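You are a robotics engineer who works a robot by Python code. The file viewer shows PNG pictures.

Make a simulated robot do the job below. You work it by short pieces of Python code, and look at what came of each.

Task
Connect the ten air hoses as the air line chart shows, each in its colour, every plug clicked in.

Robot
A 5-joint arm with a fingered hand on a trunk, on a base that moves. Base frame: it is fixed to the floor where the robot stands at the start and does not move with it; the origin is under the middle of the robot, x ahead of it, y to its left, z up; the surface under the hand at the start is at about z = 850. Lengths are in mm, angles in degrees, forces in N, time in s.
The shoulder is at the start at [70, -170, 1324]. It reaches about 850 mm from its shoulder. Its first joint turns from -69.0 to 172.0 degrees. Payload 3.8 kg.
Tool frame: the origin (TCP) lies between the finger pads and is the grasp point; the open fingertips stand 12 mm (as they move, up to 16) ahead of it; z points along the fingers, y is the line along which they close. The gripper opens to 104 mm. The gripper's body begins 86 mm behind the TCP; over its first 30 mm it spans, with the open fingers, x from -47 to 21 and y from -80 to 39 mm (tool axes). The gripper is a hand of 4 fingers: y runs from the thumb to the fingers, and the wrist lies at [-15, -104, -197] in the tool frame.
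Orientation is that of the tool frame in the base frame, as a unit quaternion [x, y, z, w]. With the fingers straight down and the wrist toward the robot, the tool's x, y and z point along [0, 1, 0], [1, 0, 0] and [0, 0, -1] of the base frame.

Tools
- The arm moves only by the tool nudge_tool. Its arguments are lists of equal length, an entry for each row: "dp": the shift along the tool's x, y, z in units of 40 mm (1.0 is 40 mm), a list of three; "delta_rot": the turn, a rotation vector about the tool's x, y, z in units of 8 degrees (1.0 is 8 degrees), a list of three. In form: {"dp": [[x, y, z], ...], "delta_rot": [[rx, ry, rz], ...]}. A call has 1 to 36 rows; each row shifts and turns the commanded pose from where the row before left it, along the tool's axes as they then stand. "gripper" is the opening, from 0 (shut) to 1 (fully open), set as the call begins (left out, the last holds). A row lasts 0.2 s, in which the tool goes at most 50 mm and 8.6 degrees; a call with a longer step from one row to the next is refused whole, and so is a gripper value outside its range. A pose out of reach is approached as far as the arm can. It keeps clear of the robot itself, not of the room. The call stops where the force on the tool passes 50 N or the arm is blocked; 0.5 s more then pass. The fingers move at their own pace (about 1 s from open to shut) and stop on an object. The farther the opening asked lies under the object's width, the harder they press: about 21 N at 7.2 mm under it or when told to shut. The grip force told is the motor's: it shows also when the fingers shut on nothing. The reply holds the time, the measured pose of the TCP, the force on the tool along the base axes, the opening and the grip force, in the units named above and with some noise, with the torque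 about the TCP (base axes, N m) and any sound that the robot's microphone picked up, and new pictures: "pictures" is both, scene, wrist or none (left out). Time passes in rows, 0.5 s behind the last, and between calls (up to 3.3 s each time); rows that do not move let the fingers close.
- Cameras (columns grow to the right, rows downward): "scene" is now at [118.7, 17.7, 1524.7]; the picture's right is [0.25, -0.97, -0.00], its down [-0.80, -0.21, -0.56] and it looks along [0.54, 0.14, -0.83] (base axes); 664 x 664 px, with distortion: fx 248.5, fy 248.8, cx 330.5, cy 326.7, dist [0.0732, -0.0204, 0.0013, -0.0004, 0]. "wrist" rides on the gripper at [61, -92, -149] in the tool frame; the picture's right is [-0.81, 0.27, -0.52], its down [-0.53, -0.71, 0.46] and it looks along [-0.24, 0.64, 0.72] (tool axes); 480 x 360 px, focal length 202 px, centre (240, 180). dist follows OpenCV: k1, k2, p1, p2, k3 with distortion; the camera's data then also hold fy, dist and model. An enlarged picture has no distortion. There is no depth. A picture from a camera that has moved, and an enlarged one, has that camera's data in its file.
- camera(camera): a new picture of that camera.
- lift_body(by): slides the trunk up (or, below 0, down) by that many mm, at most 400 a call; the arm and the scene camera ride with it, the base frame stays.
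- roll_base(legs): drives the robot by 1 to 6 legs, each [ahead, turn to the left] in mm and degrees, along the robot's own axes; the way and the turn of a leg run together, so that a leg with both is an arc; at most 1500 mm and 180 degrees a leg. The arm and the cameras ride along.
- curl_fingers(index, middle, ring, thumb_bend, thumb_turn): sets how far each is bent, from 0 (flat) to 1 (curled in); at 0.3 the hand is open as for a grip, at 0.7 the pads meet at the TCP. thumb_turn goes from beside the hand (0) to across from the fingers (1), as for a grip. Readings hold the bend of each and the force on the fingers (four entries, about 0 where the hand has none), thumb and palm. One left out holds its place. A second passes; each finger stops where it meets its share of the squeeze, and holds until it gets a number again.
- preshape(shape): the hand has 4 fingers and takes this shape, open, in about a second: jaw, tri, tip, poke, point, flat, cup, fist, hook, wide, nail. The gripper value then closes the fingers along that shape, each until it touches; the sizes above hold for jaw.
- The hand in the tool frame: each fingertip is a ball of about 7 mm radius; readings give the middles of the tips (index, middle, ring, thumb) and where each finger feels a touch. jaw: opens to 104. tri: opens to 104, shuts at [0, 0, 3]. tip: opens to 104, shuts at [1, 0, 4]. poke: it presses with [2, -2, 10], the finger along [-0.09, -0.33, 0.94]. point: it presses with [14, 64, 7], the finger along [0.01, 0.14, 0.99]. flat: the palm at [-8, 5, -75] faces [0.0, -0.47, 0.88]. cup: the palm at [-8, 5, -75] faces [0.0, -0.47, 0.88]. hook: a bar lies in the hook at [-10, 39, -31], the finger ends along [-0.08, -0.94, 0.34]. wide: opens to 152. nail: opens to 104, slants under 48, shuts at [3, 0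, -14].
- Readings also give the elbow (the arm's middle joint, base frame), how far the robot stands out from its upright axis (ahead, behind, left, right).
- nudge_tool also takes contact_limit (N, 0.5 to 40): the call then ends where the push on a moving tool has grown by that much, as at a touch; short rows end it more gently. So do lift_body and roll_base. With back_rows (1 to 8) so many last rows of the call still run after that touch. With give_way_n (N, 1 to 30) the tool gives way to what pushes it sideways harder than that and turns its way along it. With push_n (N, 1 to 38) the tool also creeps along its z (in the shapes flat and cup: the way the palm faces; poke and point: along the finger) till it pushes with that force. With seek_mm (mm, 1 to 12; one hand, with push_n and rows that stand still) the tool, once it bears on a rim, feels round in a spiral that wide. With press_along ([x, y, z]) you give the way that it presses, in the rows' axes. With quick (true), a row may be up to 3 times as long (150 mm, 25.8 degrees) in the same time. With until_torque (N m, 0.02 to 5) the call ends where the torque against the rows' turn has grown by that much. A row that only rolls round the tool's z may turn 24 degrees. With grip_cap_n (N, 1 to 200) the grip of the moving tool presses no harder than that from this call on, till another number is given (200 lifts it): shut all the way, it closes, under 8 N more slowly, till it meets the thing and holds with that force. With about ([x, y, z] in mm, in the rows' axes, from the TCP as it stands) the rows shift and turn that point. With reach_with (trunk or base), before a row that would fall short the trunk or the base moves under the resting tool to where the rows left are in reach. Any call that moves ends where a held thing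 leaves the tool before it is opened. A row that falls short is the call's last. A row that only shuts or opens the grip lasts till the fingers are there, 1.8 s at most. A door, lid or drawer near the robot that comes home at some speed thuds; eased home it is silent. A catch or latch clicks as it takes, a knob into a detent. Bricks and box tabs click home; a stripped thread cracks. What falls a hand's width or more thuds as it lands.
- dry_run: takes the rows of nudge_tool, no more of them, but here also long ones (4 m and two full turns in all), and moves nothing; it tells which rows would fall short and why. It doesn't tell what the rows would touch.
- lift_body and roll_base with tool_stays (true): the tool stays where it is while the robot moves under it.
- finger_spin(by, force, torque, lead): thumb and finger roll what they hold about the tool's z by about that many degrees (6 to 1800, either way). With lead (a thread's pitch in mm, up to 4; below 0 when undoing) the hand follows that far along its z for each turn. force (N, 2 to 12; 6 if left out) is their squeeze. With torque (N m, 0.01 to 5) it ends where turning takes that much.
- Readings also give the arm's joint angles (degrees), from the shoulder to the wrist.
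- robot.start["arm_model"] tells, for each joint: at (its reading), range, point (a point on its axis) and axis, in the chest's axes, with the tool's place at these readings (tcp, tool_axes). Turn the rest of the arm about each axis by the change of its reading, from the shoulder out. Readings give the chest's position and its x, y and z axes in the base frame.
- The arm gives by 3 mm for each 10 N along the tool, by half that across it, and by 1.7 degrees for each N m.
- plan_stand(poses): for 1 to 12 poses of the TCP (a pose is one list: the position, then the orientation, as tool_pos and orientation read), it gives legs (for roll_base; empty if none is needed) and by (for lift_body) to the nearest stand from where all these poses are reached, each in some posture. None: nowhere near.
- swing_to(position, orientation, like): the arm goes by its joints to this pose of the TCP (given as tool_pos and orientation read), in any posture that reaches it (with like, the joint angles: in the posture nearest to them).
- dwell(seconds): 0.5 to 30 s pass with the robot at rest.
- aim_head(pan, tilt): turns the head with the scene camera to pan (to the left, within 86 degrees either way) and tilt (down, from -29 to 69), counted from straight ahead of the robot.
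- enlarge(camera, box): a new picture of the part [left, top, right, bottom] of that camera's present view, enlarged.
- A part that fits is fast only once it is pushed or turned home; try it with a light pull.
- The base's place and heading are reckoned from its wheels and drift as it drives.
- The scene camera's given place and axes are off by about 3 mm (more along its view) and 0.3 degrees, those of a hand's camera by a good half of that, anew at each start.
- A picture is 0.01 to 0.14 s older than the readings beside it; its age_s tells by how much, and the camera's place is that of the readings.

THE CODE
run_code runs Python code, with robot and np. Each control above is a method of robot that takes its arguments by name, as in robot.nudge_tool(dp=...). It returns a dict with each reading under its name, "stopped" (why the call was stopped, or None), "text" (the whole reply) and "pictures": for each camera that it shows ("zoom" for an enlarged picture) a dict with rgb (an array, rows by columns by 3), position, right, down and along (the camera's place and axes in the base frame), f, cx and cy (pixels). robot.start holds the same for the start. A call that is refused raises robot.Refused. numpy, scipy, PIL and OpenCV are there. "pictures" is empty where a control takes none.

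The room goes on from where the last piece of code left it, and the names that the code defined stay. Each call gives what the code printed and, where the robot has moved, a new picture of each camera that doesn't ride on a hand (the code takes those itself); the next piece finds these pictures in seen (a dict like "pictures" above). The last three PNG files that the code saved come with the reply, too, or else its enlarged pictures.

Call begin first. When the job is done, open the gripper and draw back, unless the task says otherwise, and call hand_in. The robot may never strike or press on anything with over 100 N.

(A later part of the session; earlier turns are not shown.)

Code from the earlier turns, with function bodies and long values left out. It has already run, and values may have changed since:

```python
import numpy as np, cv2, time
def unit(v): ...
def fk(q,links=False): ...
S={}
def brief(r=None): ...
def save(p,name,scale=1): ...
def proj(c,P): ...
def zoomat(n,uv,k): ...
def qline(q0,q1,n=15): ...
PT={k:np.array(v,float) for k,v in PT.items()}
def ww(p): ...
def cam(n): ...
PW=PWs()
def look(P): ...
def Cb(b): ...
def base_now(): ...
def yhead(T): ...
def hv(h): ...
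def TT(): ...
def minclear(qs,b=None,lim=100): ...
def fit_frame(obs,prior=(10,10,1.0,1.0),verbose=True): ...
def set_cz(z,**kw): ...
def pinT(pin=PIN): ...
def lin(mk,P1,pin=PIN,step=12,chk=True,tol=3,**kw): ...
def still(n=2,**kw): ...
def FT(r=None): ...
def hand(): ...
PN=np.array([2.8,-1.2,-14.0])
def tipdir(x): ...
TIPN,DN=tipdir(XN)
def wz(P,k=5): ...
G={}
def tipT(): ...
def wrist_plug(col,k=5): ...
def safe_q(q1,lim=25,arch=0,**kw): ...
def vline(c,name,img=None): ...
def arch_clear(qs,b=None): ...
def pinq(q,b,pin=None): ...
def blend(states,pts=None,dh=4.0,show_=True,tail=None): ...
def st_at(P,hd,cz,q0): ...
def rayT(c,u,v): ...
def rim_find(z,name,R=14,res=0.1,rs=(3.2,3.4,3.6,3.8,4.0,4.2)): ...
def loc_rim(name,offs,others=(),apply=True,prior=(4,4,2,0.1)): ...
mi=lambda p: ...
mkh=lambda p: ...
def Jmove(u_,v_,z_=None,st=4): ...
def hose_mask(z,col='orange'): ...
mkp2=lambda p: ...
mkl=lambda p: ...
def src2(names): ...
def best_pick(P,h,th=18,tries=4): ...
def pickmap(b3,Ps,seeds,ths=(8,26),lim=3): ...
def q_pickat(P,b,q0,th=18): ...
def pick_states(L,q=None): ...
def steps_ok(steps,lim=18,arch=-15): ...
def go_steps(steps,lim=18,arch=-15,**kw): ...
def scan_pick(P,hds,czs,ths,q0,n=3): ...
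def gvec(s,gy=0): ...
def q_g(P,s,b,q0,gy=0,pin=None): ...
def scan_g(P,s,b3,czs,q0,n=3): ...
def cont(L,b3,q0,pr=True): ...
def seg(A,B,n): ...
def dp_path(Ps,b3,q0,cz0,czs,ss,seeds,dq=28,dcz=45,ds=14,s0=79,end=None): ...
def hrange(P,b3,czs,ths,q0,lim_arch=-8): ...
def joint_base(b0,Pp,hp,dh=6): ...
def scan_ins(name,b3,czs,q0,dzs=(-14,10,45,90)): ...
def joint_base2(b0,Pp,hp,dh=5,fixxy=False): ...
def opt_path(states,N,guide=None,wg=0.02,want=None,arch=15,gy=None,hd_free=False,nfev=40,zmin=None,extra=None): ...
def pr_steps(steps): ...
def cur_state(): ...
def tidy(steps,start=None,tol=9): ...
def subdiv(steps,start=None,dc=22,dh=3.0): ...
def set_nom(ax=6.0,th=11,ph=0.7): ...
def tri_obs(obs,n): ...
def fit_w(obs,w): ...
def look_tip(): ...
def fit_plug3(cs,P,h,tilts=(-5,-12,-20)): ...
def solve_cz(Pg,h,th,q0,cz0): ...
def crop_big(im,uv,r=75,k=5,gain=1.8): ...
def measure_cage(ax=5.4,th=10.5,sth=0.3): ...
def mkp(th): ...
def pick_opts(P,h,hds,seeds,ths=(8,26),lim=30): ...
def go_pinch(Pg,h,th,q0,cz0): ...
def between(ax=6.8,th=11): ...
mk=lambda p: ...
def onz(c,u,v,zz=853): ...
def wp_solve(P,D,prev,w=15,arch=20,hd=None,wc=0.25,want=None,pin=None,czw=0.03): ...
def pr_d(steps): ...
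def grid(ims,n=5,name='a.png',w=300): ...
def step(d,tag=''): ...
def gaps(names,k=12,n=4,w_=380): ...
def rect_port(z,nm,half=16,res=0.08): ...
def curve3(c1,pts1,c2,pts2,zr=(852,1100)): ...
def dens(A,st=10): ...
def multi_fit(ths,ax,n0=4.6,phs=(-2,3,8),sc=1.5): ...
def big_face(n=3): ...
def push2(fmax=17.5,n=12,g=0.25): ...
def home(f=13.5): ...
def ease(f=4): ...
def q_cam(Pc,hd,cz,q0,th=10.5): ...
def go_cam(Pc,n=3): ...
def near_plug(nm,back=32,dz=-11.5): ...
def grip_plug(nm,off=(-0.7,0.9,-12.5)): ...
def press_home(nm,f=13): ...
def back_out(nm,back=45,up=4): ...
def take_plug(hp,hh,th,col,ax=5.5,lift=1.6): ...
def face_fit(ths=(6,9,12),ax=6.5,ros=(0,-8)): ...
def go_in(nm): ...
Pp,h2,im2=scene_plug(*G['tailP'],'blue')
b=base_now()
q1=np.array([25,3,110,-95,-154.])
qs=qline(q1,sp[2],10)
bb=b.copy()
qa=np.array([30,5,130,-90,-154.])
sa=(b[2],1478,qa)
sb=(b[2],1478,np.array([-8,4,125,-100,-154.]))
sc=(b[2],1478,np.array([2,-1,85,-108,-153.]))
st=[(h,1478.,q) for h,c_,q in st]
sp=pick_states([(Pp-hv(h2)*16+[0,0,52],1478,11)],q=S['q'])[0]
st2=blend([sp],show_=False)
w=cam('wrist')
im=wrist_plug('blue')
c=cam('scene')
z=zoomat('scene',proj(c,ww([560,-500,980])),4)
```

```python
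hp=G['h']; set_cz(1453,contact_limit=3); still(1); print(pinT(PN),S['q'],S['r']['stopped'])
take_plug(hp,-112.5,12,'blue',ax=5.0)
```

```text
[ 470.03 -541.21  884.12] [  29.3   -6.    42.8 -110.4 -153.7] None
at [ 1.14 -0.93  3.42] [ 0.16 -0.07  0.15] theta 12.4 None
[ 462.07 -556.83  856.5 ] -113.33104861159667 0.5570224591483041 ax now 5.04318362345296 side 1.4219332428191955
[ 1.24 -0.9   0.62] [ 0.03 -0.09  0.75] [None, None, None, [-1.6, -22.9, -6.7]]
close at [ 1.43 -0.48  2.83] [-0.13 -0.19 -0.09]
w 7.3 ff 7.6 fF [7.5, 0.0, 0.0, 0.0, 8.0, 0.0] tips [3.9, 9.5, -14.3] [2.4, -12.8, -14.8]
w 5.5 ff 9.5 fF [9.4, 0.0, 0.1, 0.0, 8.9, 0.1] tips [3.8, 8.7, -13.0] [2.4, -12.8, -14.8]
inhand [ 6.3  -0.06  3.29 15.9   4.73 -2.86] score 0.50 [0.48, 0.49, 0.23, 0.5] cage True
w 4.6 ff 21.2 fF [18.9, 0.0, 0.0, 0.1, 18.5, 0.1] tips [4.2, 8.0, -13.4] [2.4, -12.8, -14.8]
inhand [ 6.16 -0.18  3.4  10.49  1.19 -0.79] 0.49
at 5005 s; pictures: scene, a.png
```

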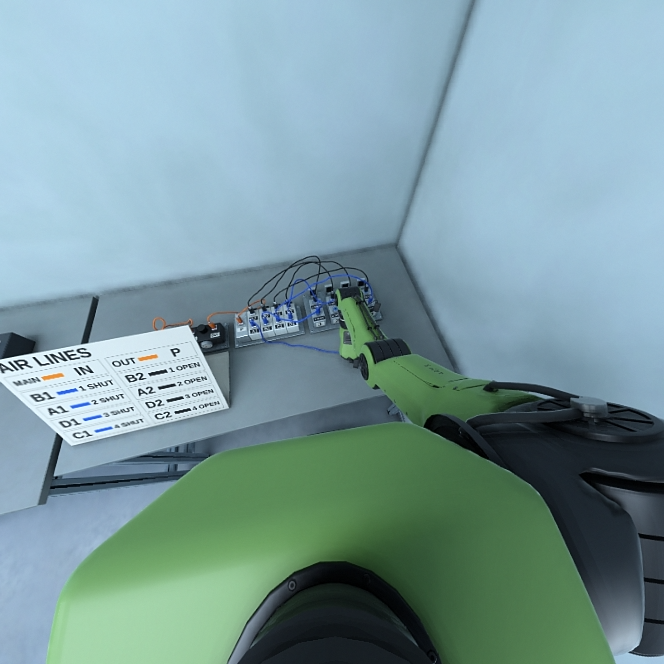

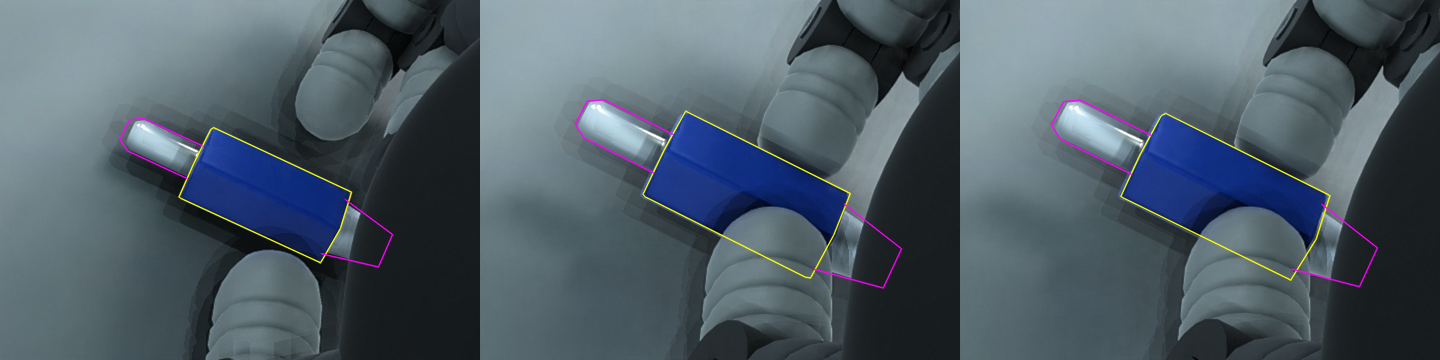

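```python
set_nom(6.2,10.5,1.0); b=base_now(); AN=PT['A1']+[0,0,37]
s1=st_at(PT['2S']+[-75,10,35],30,1478,[-22,27,75,30,-58]); P1=pinq(s1[2],np.r_[b[:2],s1[0],s1[1]]); print(s1,P1)
def ex(T,f): return 0.4*max(0,np.linalg.norm(T[:3]@np.r_[PN-17*DN,1]-AN)-355)
s0=(b[2],1478,np.array([20,-3,65,-105,-150.]))
st=opt_path([cur_state(),s0,s1],16,guide=[pinT(PN),[480,-520,930],[520,-500,985],P1],wg=0.04,arch=12,hd_free=True,want={'self':0},extra=ex,nfev=60)
st=tidy(st); pr_steps(st)
for h,c_,q in st:
    T=Cb(np.r_[b[:2],h,c_])@fk(q); J=T[:3]@np.r_[PN-17*DN,1]; print('%.0f'%np.linalg.norm(J-AN),(T[:3,:3].T@unit(AN-J)).round(1),end=' | ')
print(steps_ok(st))
```

```text
(30, 1478, array([-31.51,  30.9 ,  85.82,  29.74, -58.12])) [ 562.29 -505.46  978.19]
-2 1470 [  24.   -4.   49. -104. -146.] P [ 474. -554.  878.] g [-0.2  0.2  1. ] yh 152 {'hand-table': 15, 'self': 0} 12
-0 1470 [  18.   -3.   61. -101. -139.] P [ 479. -547.  874.] g [-0.2  0.3  0.9] yh 146 {'hand-table': 7, 'self': 0} 30
2 1470 [  12.   -3.   72.  -96. -132.] P [ 488. -536.  878.] g [-0.1  0.4  0.9] yh 139 {'hand-table': 6, 'self': 6} 39
4 1470 [   5.   -3.   82.  -89. -126.] P [ 491. -530.  882.] g [0.  0.6 0.8] yh 129 {'hand-table': 7, 'self': 13} 54
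6 1470 [  -1.   -2.   90.  -80. -120.] P [ 493. -525.  888.] g [0.1 0.6 0.8] yh 118 {'hand-table': 11, 'self': 19} 74
8 1470 [  -7.   -1.   97.  -71. -114.] P [ 496. -521.  899.] g [0.3 0.7 0.7] yh 106 {'hand-table': 20, 'self': 23} 90
10 1470 [ -13.    0.  102.  -61. -108.] P [ 501. -518.  911.] g [0.5 0.7 0.6] yh 95 {'hand-table': 32, 'self': 9} 99
12 1470 [ -18.    2.  105.  -50. -103.] P [ 505. -515.  924.] g [0.6 0.6 0.5] yh 86 {'self': 1} 99
14 1470 [-22.   5. 106. -39. -97.] P [ 510. -512.  936.] g [0.7 0.6 0.5] yh 80 {'self': 8} 95
16 1470 [-25.   8. 107. -28. -92.] P [ 516. -509.  947.] g [0.8 0.5 0.4] yh 78 {'self': 20} 92
18 1470 [-27.  11. 106. -18. -86.] P [ 522. -505.  957.] g [0.9 0.4 0.3] yh 77 {'self': 37} 81
21 1470 [-29.  15. 103.  -8. -81.] P [ 529. -501.  965.] g [0.9 0.3 0.3] yh 79 {} 70
23 1470 [-30.  19. 100.   2. -75.] P [ 536. -500.  968.] g [0.9 0.2 0.2] yh 82 {} 64
25 1470 [-31.  23.  96.  12. -70.] P [ 544. -501.  968.] g [1.  0.2 0.2] yh 86 {} 60
28 1470 [-31.  27.  91.  21. -64.] P [ 553. -503.  969.] g [1.  0.1 0.2] yh 91 {} 55
30 1478 [-32.  31.  86.  30. -58.] P [ 562. -505.  978.] g [1.  0.  0.2] yh 96 {} 45
355 [-0.9 -0.  -0.4] | 347 [-0.9  0.  -0.4] | 334 [-0.9  0.1 -0.4] | 326 [-0.9  0.2 -0.4] | 320 [-0.9  0.3 -0.3] | 314 [-0.8  0.5 -0.3] | 309 [-0.8  0.6 -0.2] | 305 [-0.7  0.7 -0.1] | 301 [-0.6  0.8 -0.1] | 298 [-0.5  0.9 -0. ] | 294 [-0.4  0.9  0.1] | 290 [-0.2  1.   0.1] | 288 [-0.1  1.   0.2] | 287 [-0.1  1.   0.3] | 288 [-0.   0.9  0.3] | 290 [0.1 0.9 0.4] | worst {'hand-table': -1, 'self': -2, 'arch': 12} BAD
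False
at 5005 s; pictures: none, as the robot has not moved
```

```python
def ex(T,f):
    P=T[:3]@np.r_[PN,1]; return 0.4*max(0,np.linalg.norm(T[:3]@np.r_[PN-17*DN,1]-AN)-355)+0.6*max(0,min(880+f*260,950)-P[2])
st=opt_path([cur_state(),s0,s1],16,guide=[pinT(PN),[485,-530,925],[520,-505,975],P1],wg=0.04,arch=12,hd_free=True,want={'self':-3,'hand-table':25},extra=ex,nfev=60)
st=tidy(st); pr_steps(st); ok=steps_ok(st)
if ok:
    go_steps(st[:8],contact_limit=3.5); hand()
    c=look(ww([560,-430,900])); z=zoomat('scene',proj(c,ww([560,-430,920])),4); save(z['rgb'],'a.png',1.3);  w=cam('wrist'); save(w['rgb'],'b.png',1.6); print(FT(),pinT(PN))
```

```text
-2 1477 [  24.   -4.   52. -107. -145.] P [ 472. -551.  896.] g [-0.2  0.1  1. ] yh 151 {'hand-table': 34, 'self': -3} 12
-1 1477 [  19.   -4.   66. -107. -137.] P [ 486. -546.  910.] g [-0.2  0.3  0.9] yh 144 {'self': -3} 33
1 1477 [  13.   -4.   79. -104. -130.] P [ 497. -541.  926.] g [-0.1  0.4  0.9] yh 136 {'self': 5} 51
3 1477 [   7.   -3.   90.  -99. -123.] P [ 506. -537.  943.] g [0.  0.6 0.8] yh 126 {'self': 12} 57
5 1477 [   1.   -2.   98.  -91. -117.] P [ 506. -533.  948.] g [0.2 0.6 0.8] yh 115 {'self': 20} 66
7 1477 [  -5.   -1.  104.  -81. -111.] P [ 505. -530.  948.] g [0.3 0.7 0.7] yh 104 {'self': 25} 74
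9 1477 [ -11.    1.  107.  -70. -106.] P [ 506. -526.  948.] g [0.4 0.6 0.6] yh 94 {'self': 21} 80
11 1477 [ -15.    3.  108.  -59. -100.] P [ 508. -522.  948.] g [0.5 0.6 0.6] yh 86 {'self': 11} 83
14 1477 [-20.   5. 108. -47. -95.] P [ 511. -519.  948.] g [0.6 0.6 0.5] yh 81 {'self': 14} 86
16 1477 [-23.   8. 108. -36. -90.] P [ 516. -515.  951.] g [0.7 0.5 0.5] yh 78 {'self': 23} 86
18 1477 [-26.  11. 106. -24. -85.] P [ 523. -510.  957.] g [0.8 0.4 0.4] yh 77 {'self': 38} 80
21 1477 [-28.  15. 104. -13. -79.] P [ 530. -506.  963.] g [0.9 0.3 0.3] yh 78 {} 69
23 1477 [-30.  19. 100.  -2. -74.] P [ 538. -504.  967.] g [0.9 0.2 0.3] yh 81 {} 63
25 1477 [-31.  23.  96.   9. -69.] P [ 546. -503.  969.] g [1.  0.2 0.2] yh 85 {} 57
28 1477 [-31.  27.  91.  19. -64.] P [ 554. -504.  972.] g [1.  0.1 0.2] yh 90 {} 52
30 1478 [-32.  31.  86.  30. -58.] P [ 562. -505.  978.] g [1.  0.  0.2] yh 96 {} 45
worst {'hand-table': 11, 'self': -4, 'arch': 12} ok
worst {'hand-table': 11, 'self': -4, 'arch': 12} ok
w 4.4 ff 20.7 fF [21.1, 0.0, 0.0, 0.0, 20.6, 0.0] tips [4.2, 8.0, -13.4] [3.4, -13.7, -14.8]
[-0.03 -0.31  0.2 ] [ 508.73 -521.51  947.58]
at 5023 s; pictures: scene, a.png, b.png
```

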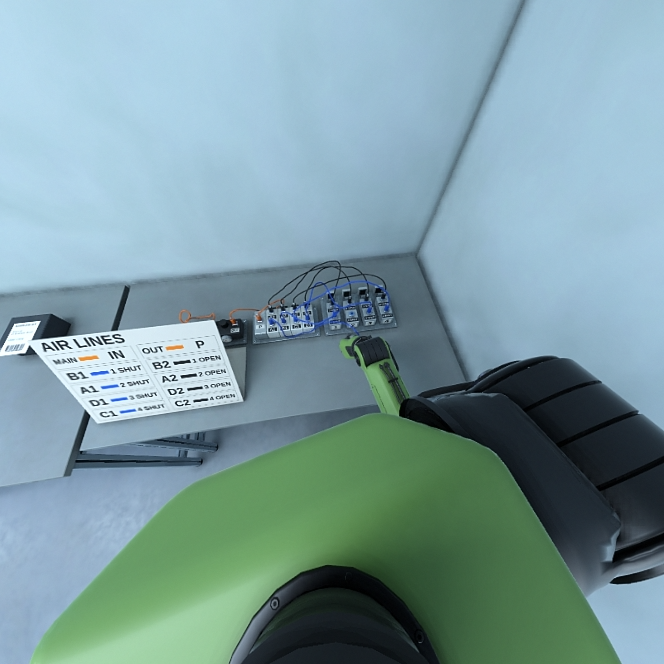

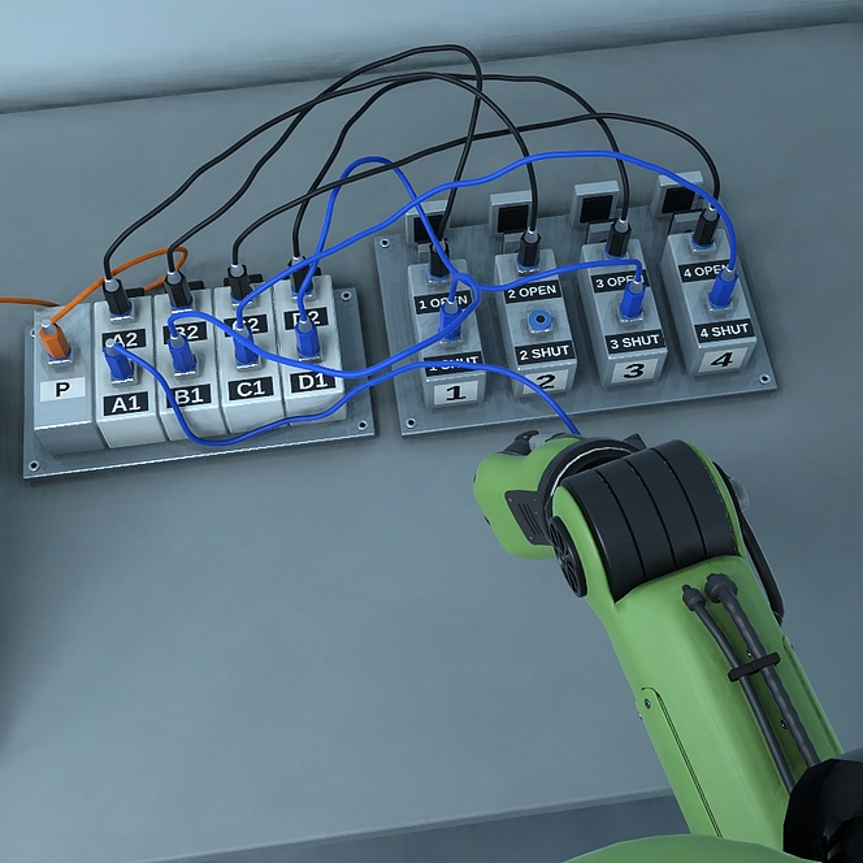

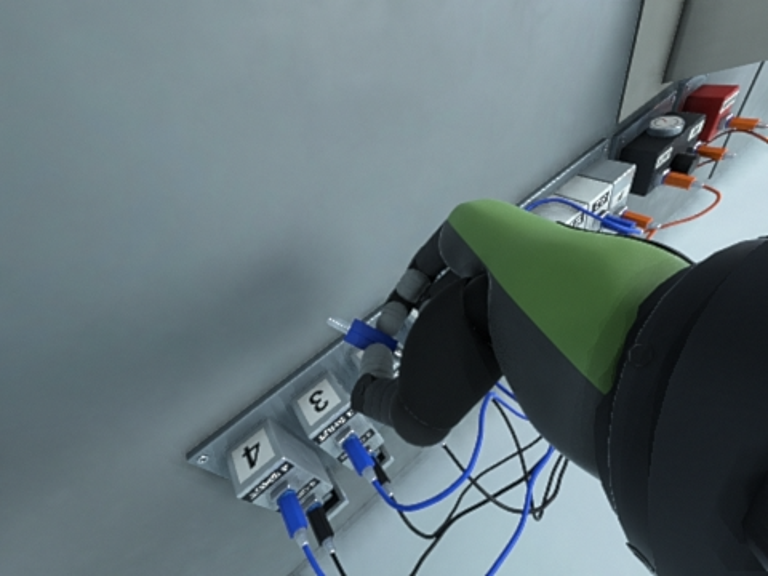

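```python
go_steps(st[8:],contact_limit=3.5); still(2); hand()
c=look(ww([600,-480,930])); z=zoomat('scene',proj(c,ww([600,-430,950])),5); save(z['rgb'],'a.png',1.4);  w=cam('wrist'); save(w['rgb'],'b.png',1.8); print(FT(),pinT(PN),base_now())
```

```text
worst {'self': 11} ok
w 4.4 ff 21.1 fF [21.4, 0.0, 0.1, 0.0, 21.1, 0.0] tips [4.2, 8.0, -13.4] [3.1, -14.1, -13.5]
[ 0.72 -1.09  0.  ] [ 564.37 -505.28  974.2 ] [  74.23 -383.43   30.13 1475.35]
at 5042 s; pictures: scene, a.png, b.png
```

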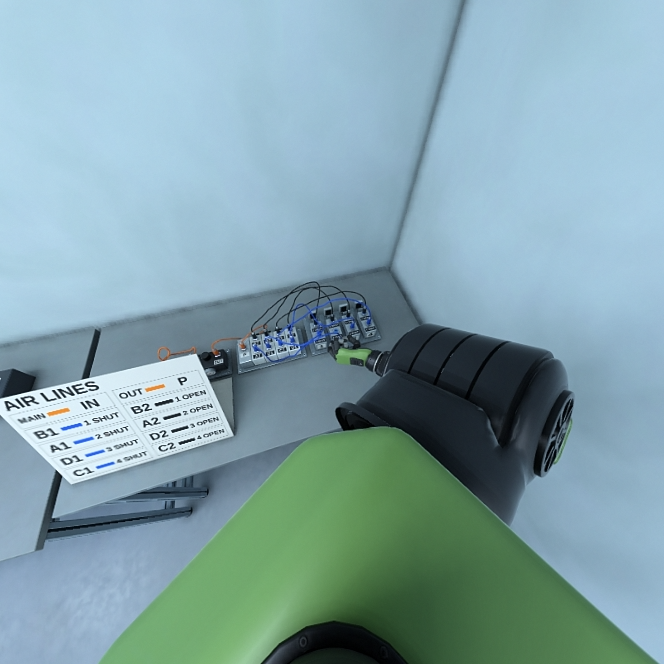

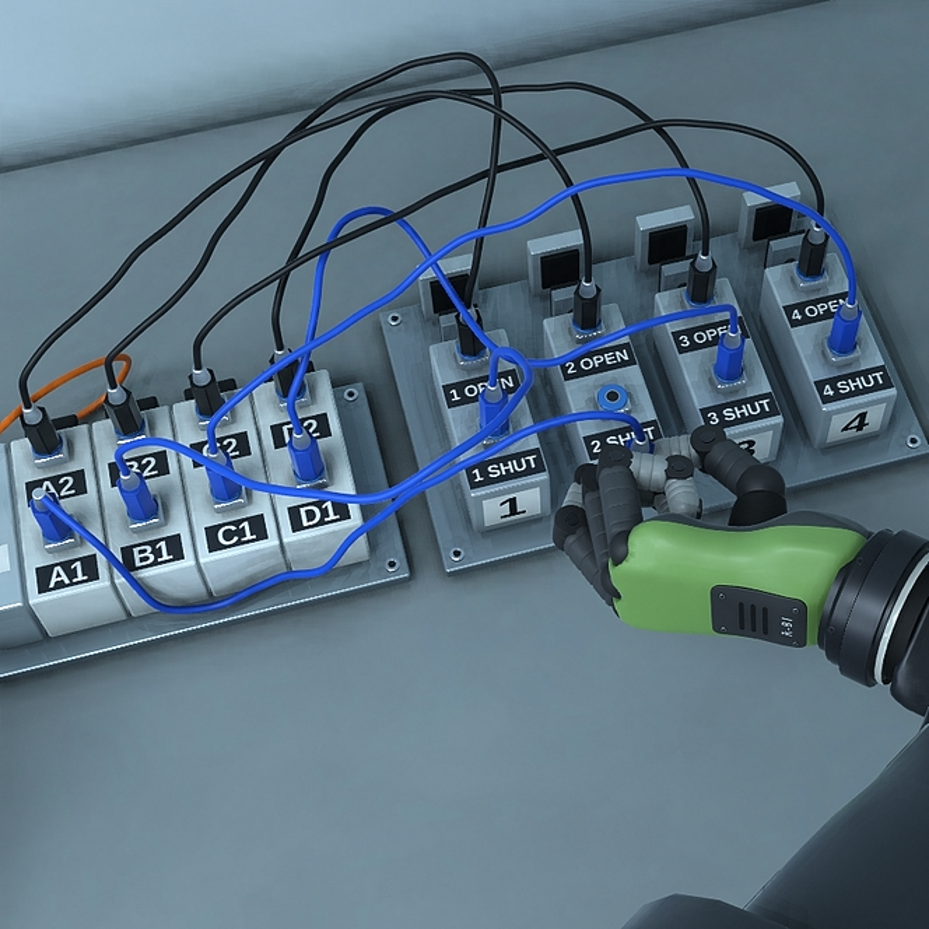

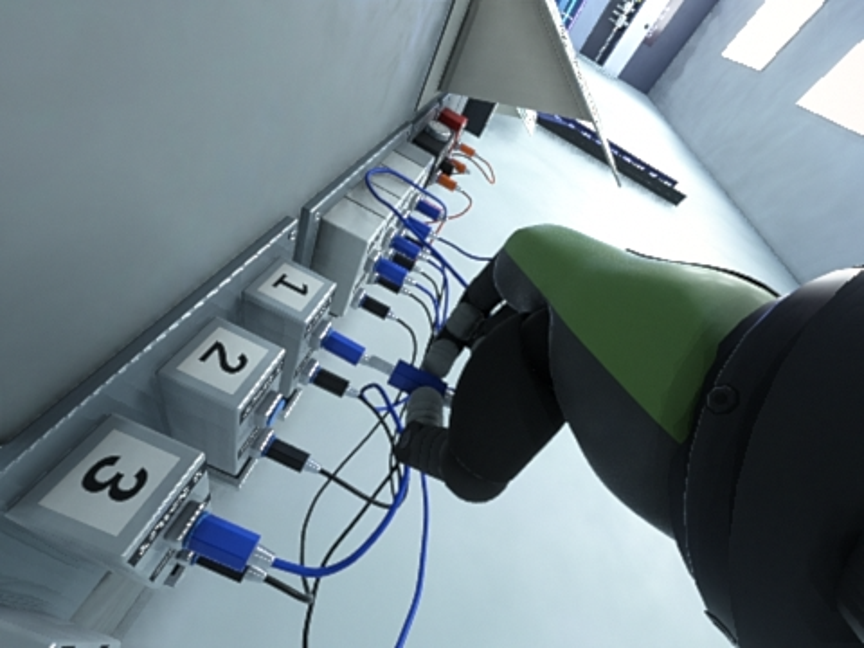

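```python
z2=zoomat('scene',proj(c,PW['2S']),14); P_,s_,r_,uv,im=rim_find(z2,'2S'); print(P_-PT['2S'],s_)
if s_>0.15 and np.linalg.norm(P_-PT['2S'])<8: fit_frame([(z2,'2S',uv[0],uv[1])],prior=(10,10,0.2,0.1))
G['port']='2S'; set_nom(6.2,10.5,1.0)
OFF=[(-70,5,35),(-65,-15,62),(-60,-40,55),(-50,-20,42),(-70,-25,85),(-45,0,30)]
ims=loc_rim('2S',OFF,apply=False); grid([im]+ims,n=4); hand(); print(FT())
```

```text
[ 0.  -0.3  0. ] 0.37761432
frame: n 1 shift [ 0.03 -0.27  0.    0.  ] rms 0.00
(-70, 5, 35) 2S [-0.9 -6.7] s 0.10 r 3.8 cam [-205. -109.   37.]
(-65, -15, 62) 2S [-6.9 -3.9] s 0.28 r 3.4 cam [-185. -144.   64.]
(-60, -40, 55) 2S [-6.9 -6.3] s 0.08 r 3.2 cam [-174. -165.   57.]
(-50, -20, 42) 2S [-6.9 -4.5] s 0.23 r 3.4 cam [-179. -136.   46.]
(-70, -25, 85) 2S [-3.4 -1.2] s 0.38 r 3.6 cam [-173. -166.   88.]
(-45, 0, 30) 2S [-5.  -1.4] s 0.18 r 3.6 cam [-183. -105.   32.]
w 4.3 ff 20.6 fF [21.2, 0.0, 0.0, 0.0, 21.8, 0.1] tips [4.2, 8.0, -13.4] [3.0, -13.2, -14.2]
[-0.06  0.14  0.16]
at 5053 s; pictures: scene, a.png
```

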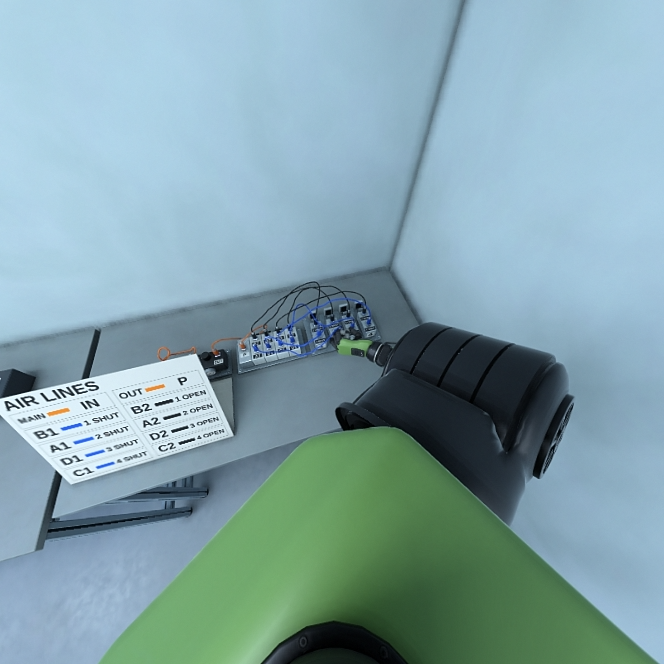

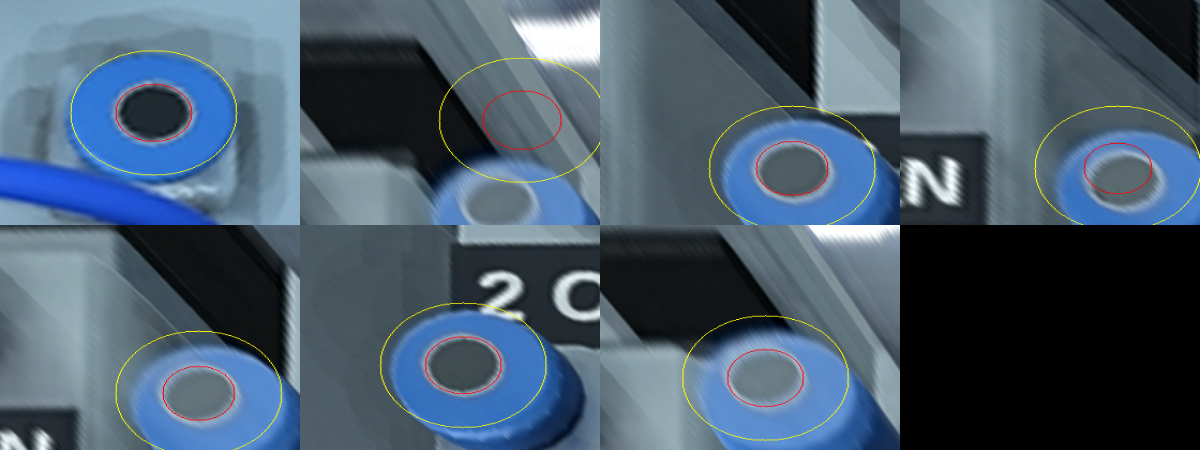

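```python
obsA=[o for o in G['obs']]; print(len(obsA))
ims=loc_rim('2S',[(-62,-30,100),(-50,-40,112),(-55,-20,95),(-45,-45,80)],apply=False); grid(ims,n=4); obsB=G['obs']
def resid(obs):
    for c_,n,u,v in obs:
        o_,d=rayT(c_,u,v); print((o_+d*((PT[n]-o_)@d)-PT[n]).round(1),'el %.0f'%np.degrees(-np.arcsin(d[2])),end='; ')
    print()
resid(obsA); resid(obsB); print(FT()); hand()
```

```text
5
(-62, -30, 100) 2S [-2.6 -1.8] s 0.41 r 3.6 cam [-155. -175.  102.]
(-50, -40, 112) 2S [-2.8 -1.2] s 0.42 r 3.6 cam [-138. -189.  114.]
(-55, -20, 95) 2S [-3.4 -2.5] s 0.40 r 3.6 cam [-158. -160.   96.]
(-45, -45, 80) 2S [-0.8  1.6] s 0.38 r 3.6 cam [-152. -178.   85.]
[ 2.9 -5.8 -0.2] el 9; [-0.6  0.3 -0.9] el 16; [-0.3  0.1 -1. ] el 12; [-0.9  0.4 -0.9] el 20; [-0.4  0.4 -0.9] el 9; 
[ 0.1 -0.3 -0.3] el 24; [-1.6  0.5 -1. ] el 26; [-0.3 -0.3 -1.1] el 24; [-1.   0.8  0. ] el 20; 
[-0.15 -0.25 -0.02]
w 4.3 ff 21.4 fF [21.3, 0.0, 0.1, 0.0, 21.9, 0.0] tips [4.2, 8.0, -13.4] [3.0, -13.2, -14.2]
at 5061 s; pictures: scene, a.png
```

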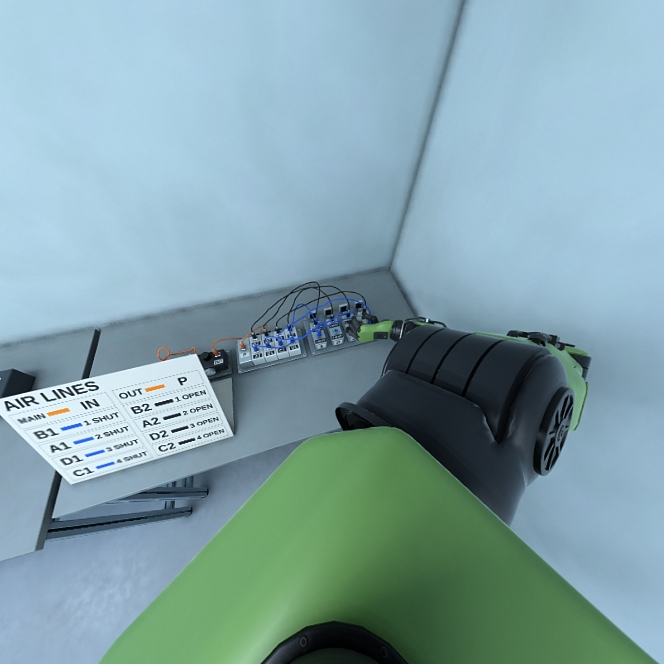

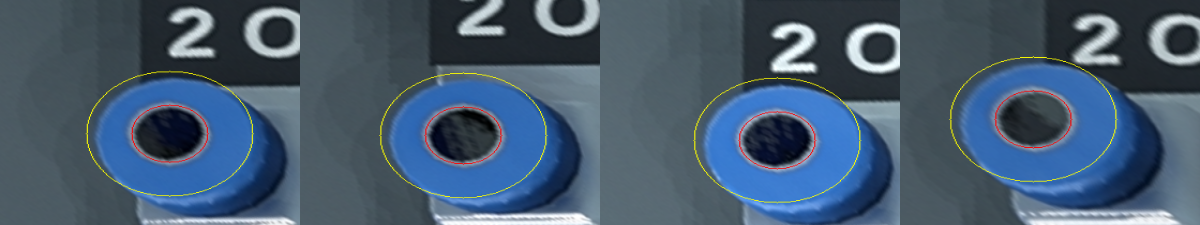

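```python
obs=obsA[1:]+obsB; fit_frame(obs,prior=(1.5,1.5,2,0.05)); resid(obs)
lin(mi,PT['2S']+[-55,-10,40],pin=G['tip'],step=8,contact_limit=2.5); lin(mi,PT['2S']+[-42,0,14],pin=G['tip'],step=6,contact_limit=2.5); still(2)
fits=face_fit(ax=6.2); hand(); w=cam('wrist'); save(w['rgb'],'c.png',1.8)
```

```text
frame: n 8 shift [-0.89 -0.   -0.74 -0.  ] rms 0.40
[-0.  -0.  -0.1] el 16; [ 0.1 -0.3 -0.2] el 12; [-0.2  0.2 -0. ] el 20; [-0.   0.  -0.1] el 9; [ 0.9 -0.5  0.6] el 24; [-0.7  0.4 -0.2] el 26; [ 0.4 -0.5 -0.2] el 24; [-0.2  0.6  0.8] el 20; 
[ 5.38 -0.23  3.81  6.03 -1.92  0.34] 0.562 sin a 0.155
[ 5.73 -0.25  3.8   9.03 -0.14 -0.02] 0.57 sin a 0.095
[ 6.04 -0.21  3.86 12.    1.68  0.3 ] 0.59 sin a 0.034
w 3.6 ff 21.0 fF [20.8, 0.1, 0.0, 0.0, 22.1, 0.0] tips [3.4, 7.7, -13.6] [3.0, -13.2, -14.2]
at 5066 s; pictures: scene, a.png, b.png, c.png
```

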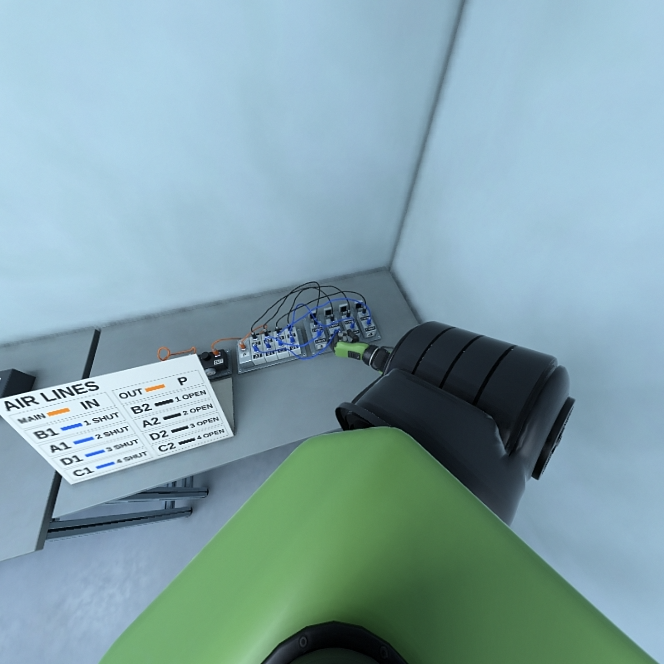

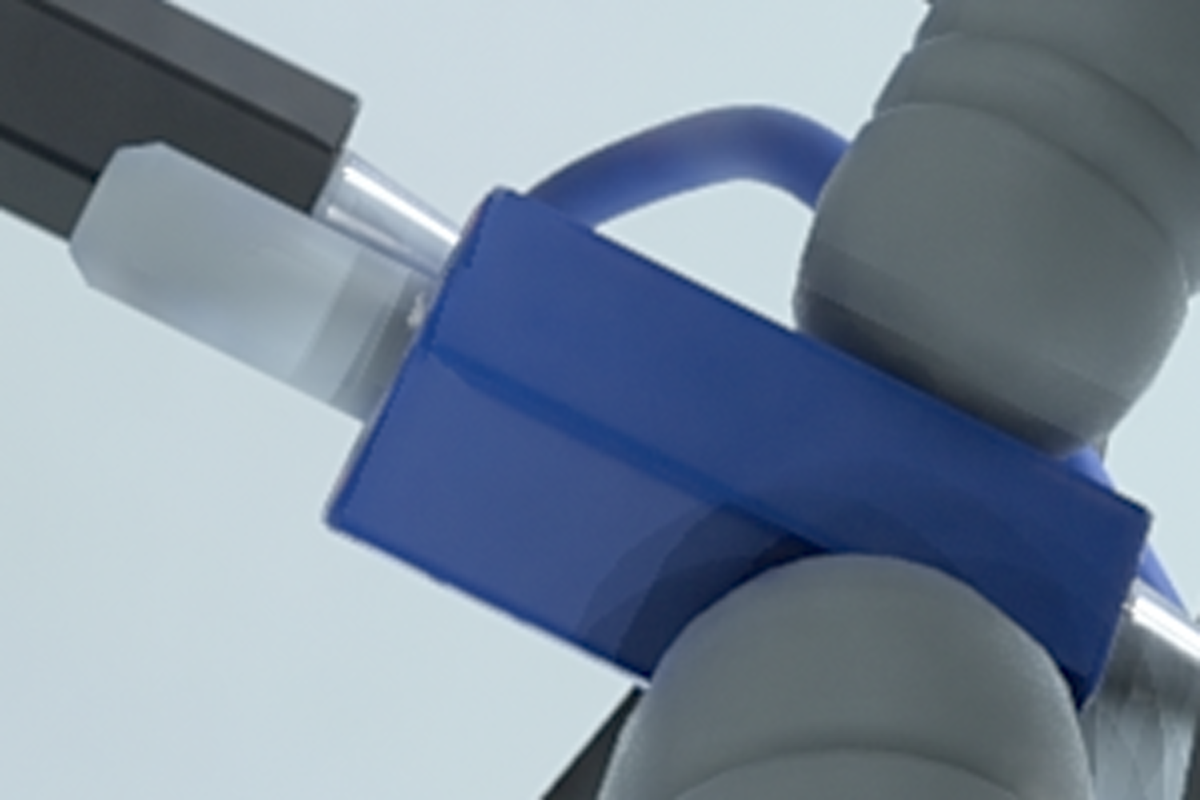

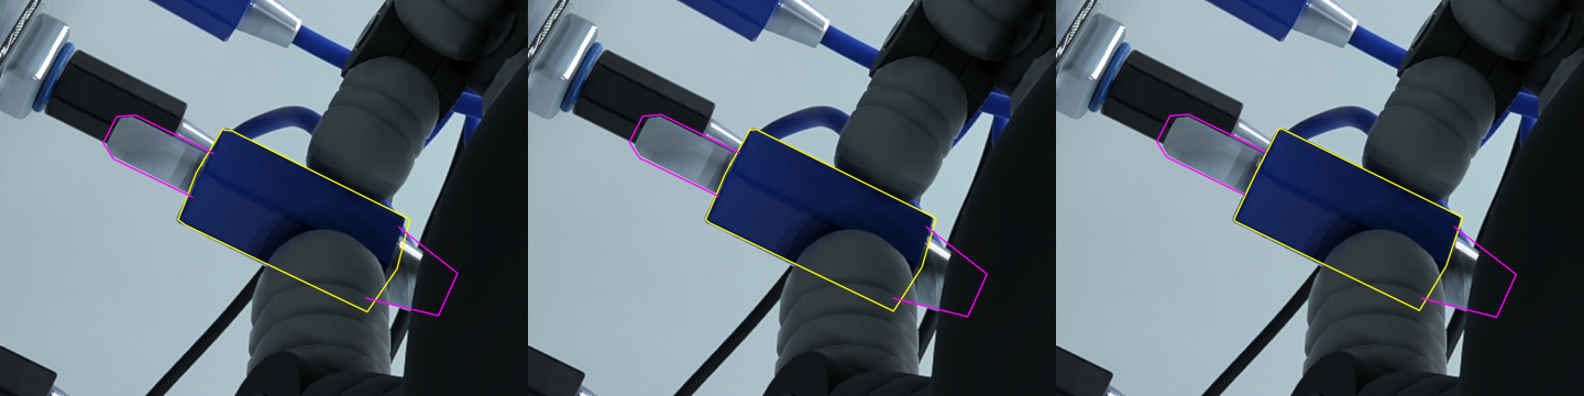

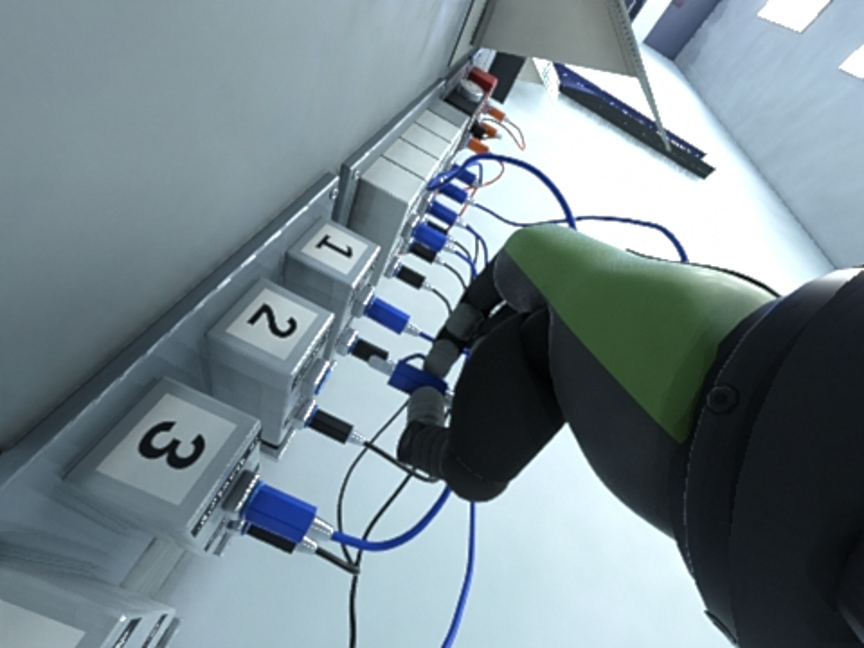

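```python
x=fits[2]; G['x']=G['xf']=x; G['tip'],G['d']=tipdir(x); G['dfix']=G['d']
for o in ((-20,0,7),(0,0,6)):
    lin(mi,PT['2S']+np.array(o,float),pin=G['tip'],step=4,contact_limit=2.5,chk=False)
    if S['r']['stopped']: brief(); break
still(2); o=look_tip(); print(o,G['x'],FT(),tipT()-PT['2S'],yhead(TT())); hand(); save(vline(G['z'],'2S',G['img']),'a.png',2)
c=cam('scene'); z=zoomat('scene',proj(c,ww(pinT(PN)+[-10,40,10])),8); save(z['rgb'],'b.png',1.3)
```

```text
(np.float64(-1.154280002209985), np.float64(0.16684405496023014), np.float64(6.202252498322196), array([ 0.47, -0.88,  0.  ]), array([ 0.88,  0.47, -0.  ]), True, np.float64(0.5795992626264224)) [ 6.06 -0.22  3.89 12.13  1.63  0.16] [-0.16 -0.29 -0.39] [-0.37 -0.26  6.2 ] 87.38832885512339
w 3.6 ff 21.3 fF [20.8, 0.0, 0.0, 0.0, 21.9, 0.1] tips [3.4, 7.7, -13.6] [3.0, -13.2, -14.2]
at 5070 s; pictures: scene, a.png, b.png
```

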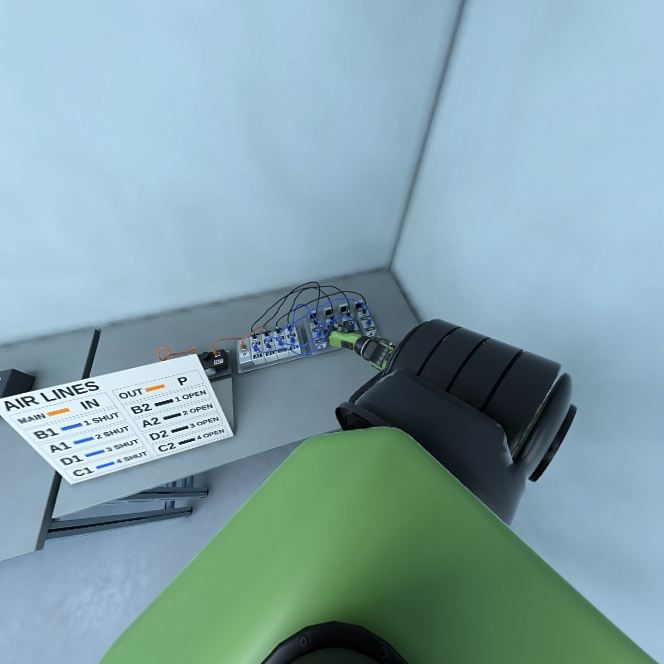

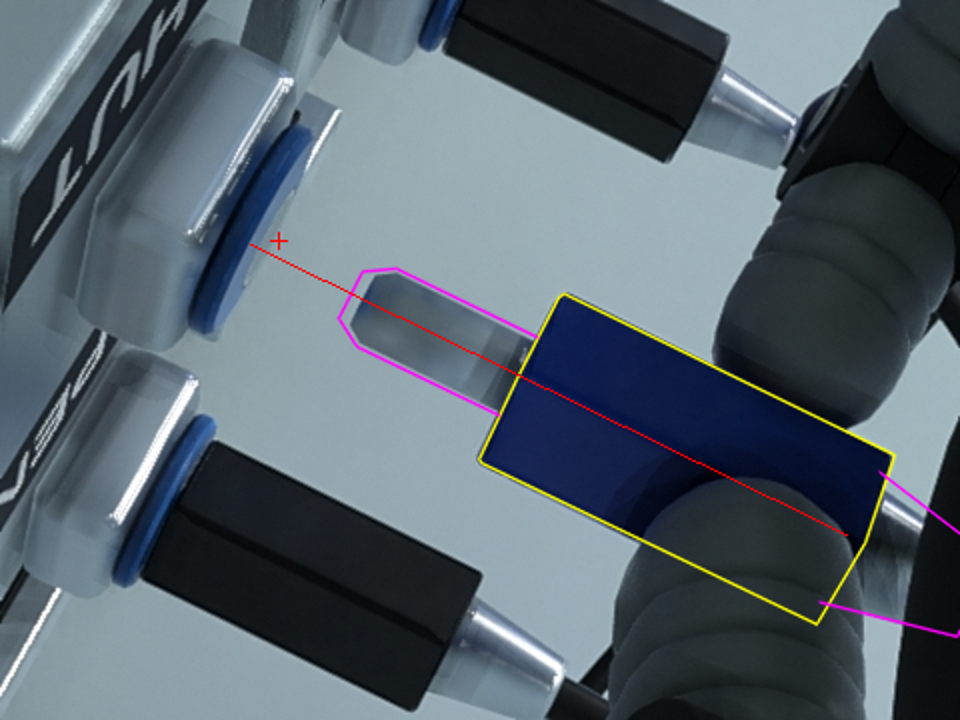

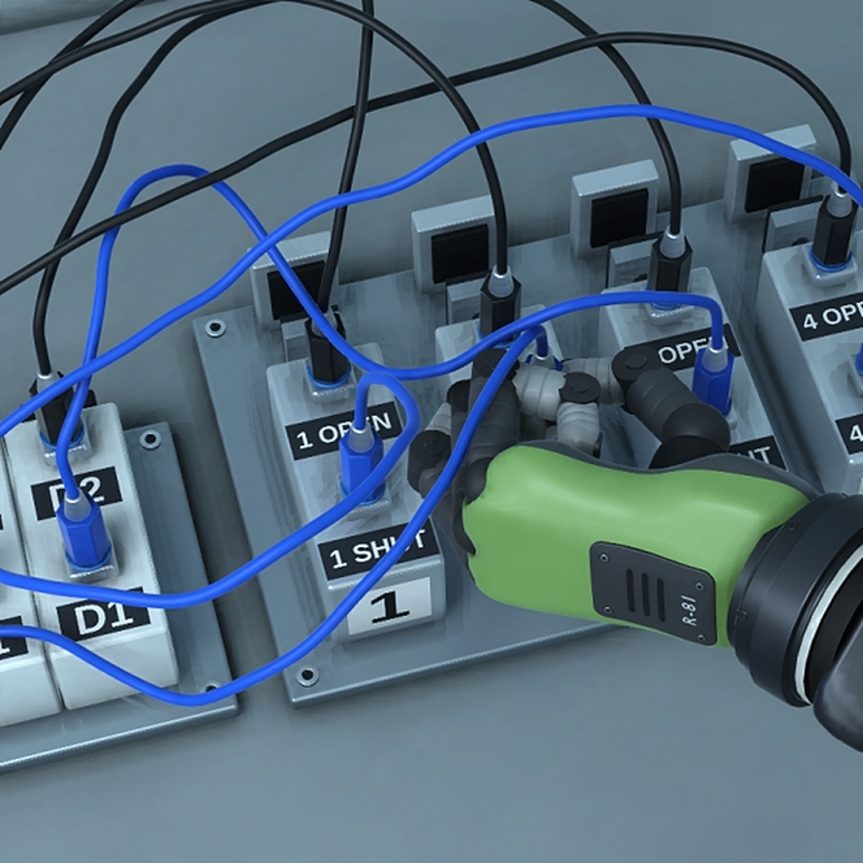

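```python
go_in('2S')
```

```text
centre [-0.1  1.9  1.7] [-0.2 -0.3 -0.2] [] 20.9 21.9 [1.1, 3.7, -8.3]
-0.1 -0.88 1.68 True 0.57 [ 6.07 -0.21  3.88 12.16  1.61  0.11]
 [-1.   0.5  0.6] [ 0.1  0.2 -0.1] [] 20.9 21.9 [0.6, 4.0, -9.4]
 [-0.8  0.2  0.1] [0.  0.2 0. ] [] 21.0 21.9 [0.5, 3.4, -9.1]
 [-1.2  1.3 -3.1] [-0.5 -0.2  0.3] [] 21.5 22.3 [0.5, 3.8, -8.6]
 [ 0.3 -0.  -3.9] [0.1 0.  2.7] [] 21.5 21.9 [1.2, 4.4, -8.9]
 [ 0.1  0.6 -5.8] [ 0.3 -0.3  3.3] [] 21.5 21.9 [0.4, 3.9, -9.6]
at 5076 s; pictures: scene, a.png
```

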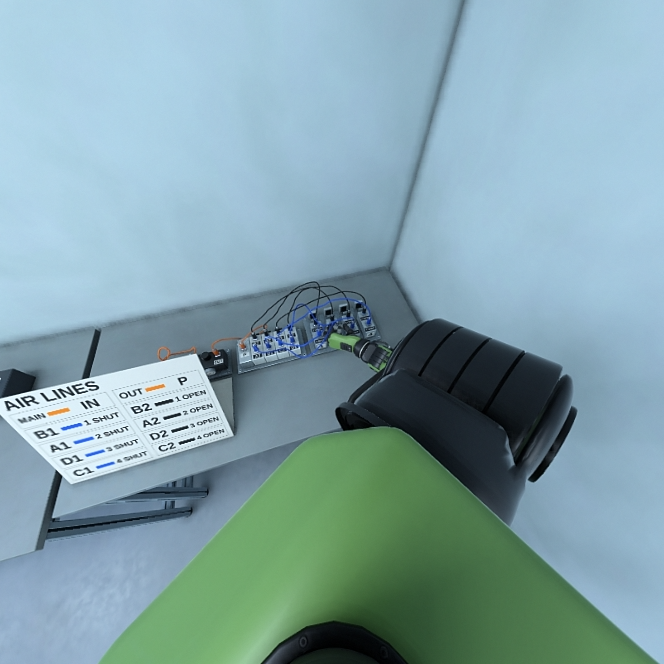

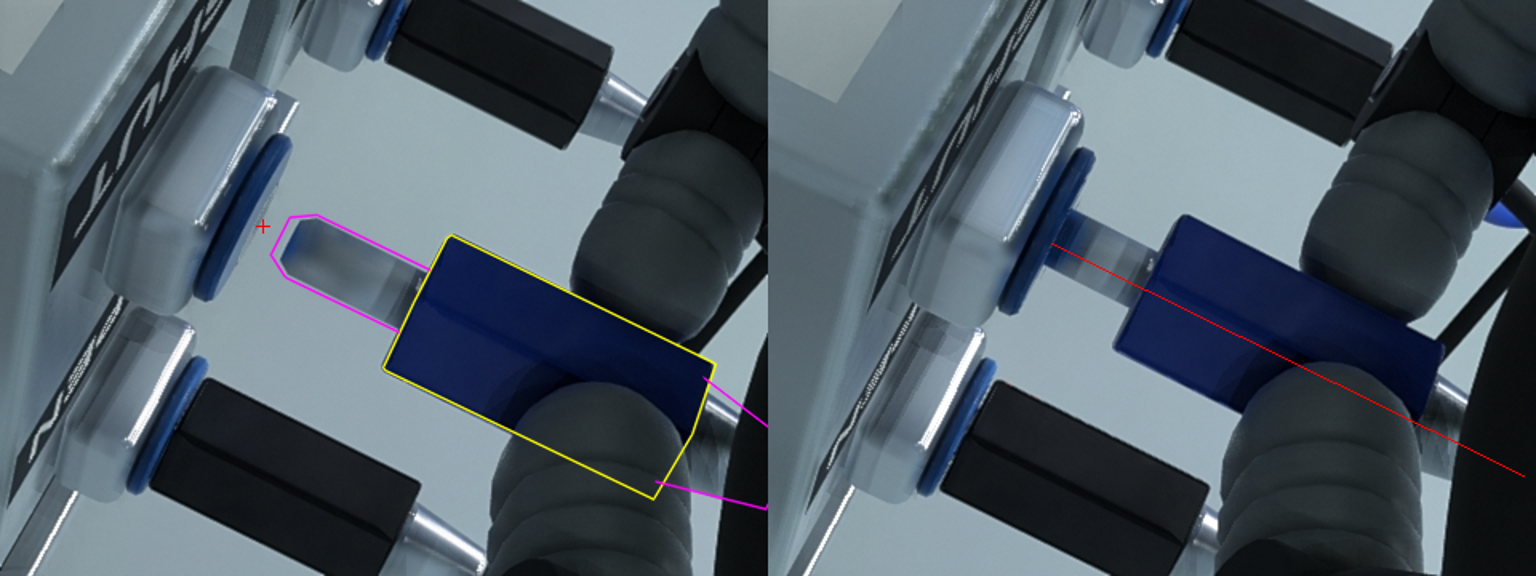

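```python
tgt=np.array([0.0,0.7]); s=[]
for i in range(11):
    e=tgt-(tipT()-PT['2S'])[:2]; F=FT(); lat=np.clip(0.5*e+0.1*F[:2],-.6,.6)
    s=step([lat[0],lat[1],-(2.0 if F[2]<9 else 1.4)])
    if s or FT()[2]>16.5: break
im1=wz(PT['2S']+[0,0,10],6)
if s: home(13.5)
im2=wz(PT['2S']+[0,0,10],6); save(np.hstack([vline(im1,'2S'),im2['rgb']]),'a.png',1.6)
```

```text
[ 0.1 -0.3 -6.5] [-0.1 -0.2  3.8] [] 21.5 22.0 [1.4, 3.6, -8.7]
 [-0.6  1.1 -8.3] [ 0.6 -1.   6.6] [] 21.3 21.8 [0.6, 3.8, -8.4]
 [ -0.6   1.6 -10.2] [-0.5  0.2  8. ] [] 21.5 21.7 [0.5, 3.6, -9.2]
 [ 0.6  2.3 -9.5] [-1.5 -0.  10.4] [] 21.7 22.5 [0.7, 3.0, -9.2]
 [  0.3   2.3 -10. ] [-0.3 -0.1 11.6] [] 21.6 22.5 [0.8, 4.0, -9.2]
 [  0.7   1.7 -12.4] [-0.8  0.5 12.3] [] 22.2 22.1 [1.1, 4.2, -8.1]
 [ -0.2   2.3 -14.2] [-0.3  1.8  8.5] ['heard: snap'] 23.1 21.7 [2.1, 3.9, -9.1]
 [ -0.2   2.6 -15.8] [-0.1  1.  10.3] [] 22.4 22.2 [0.4, 4.4, -9.0]
 [ -0.2   2.7 -15.9] [-0.6 -0.5 12.2] [] 21.8 22.4 [1.1, 4.1, -9.2]
 [ -0.2   2.7 -16.2] [-0.9  0.3 14.4] [] 22.1 22.2 [0.8, 3.7, -9.0]
at 5086 s; pictures: scene, a.png
```

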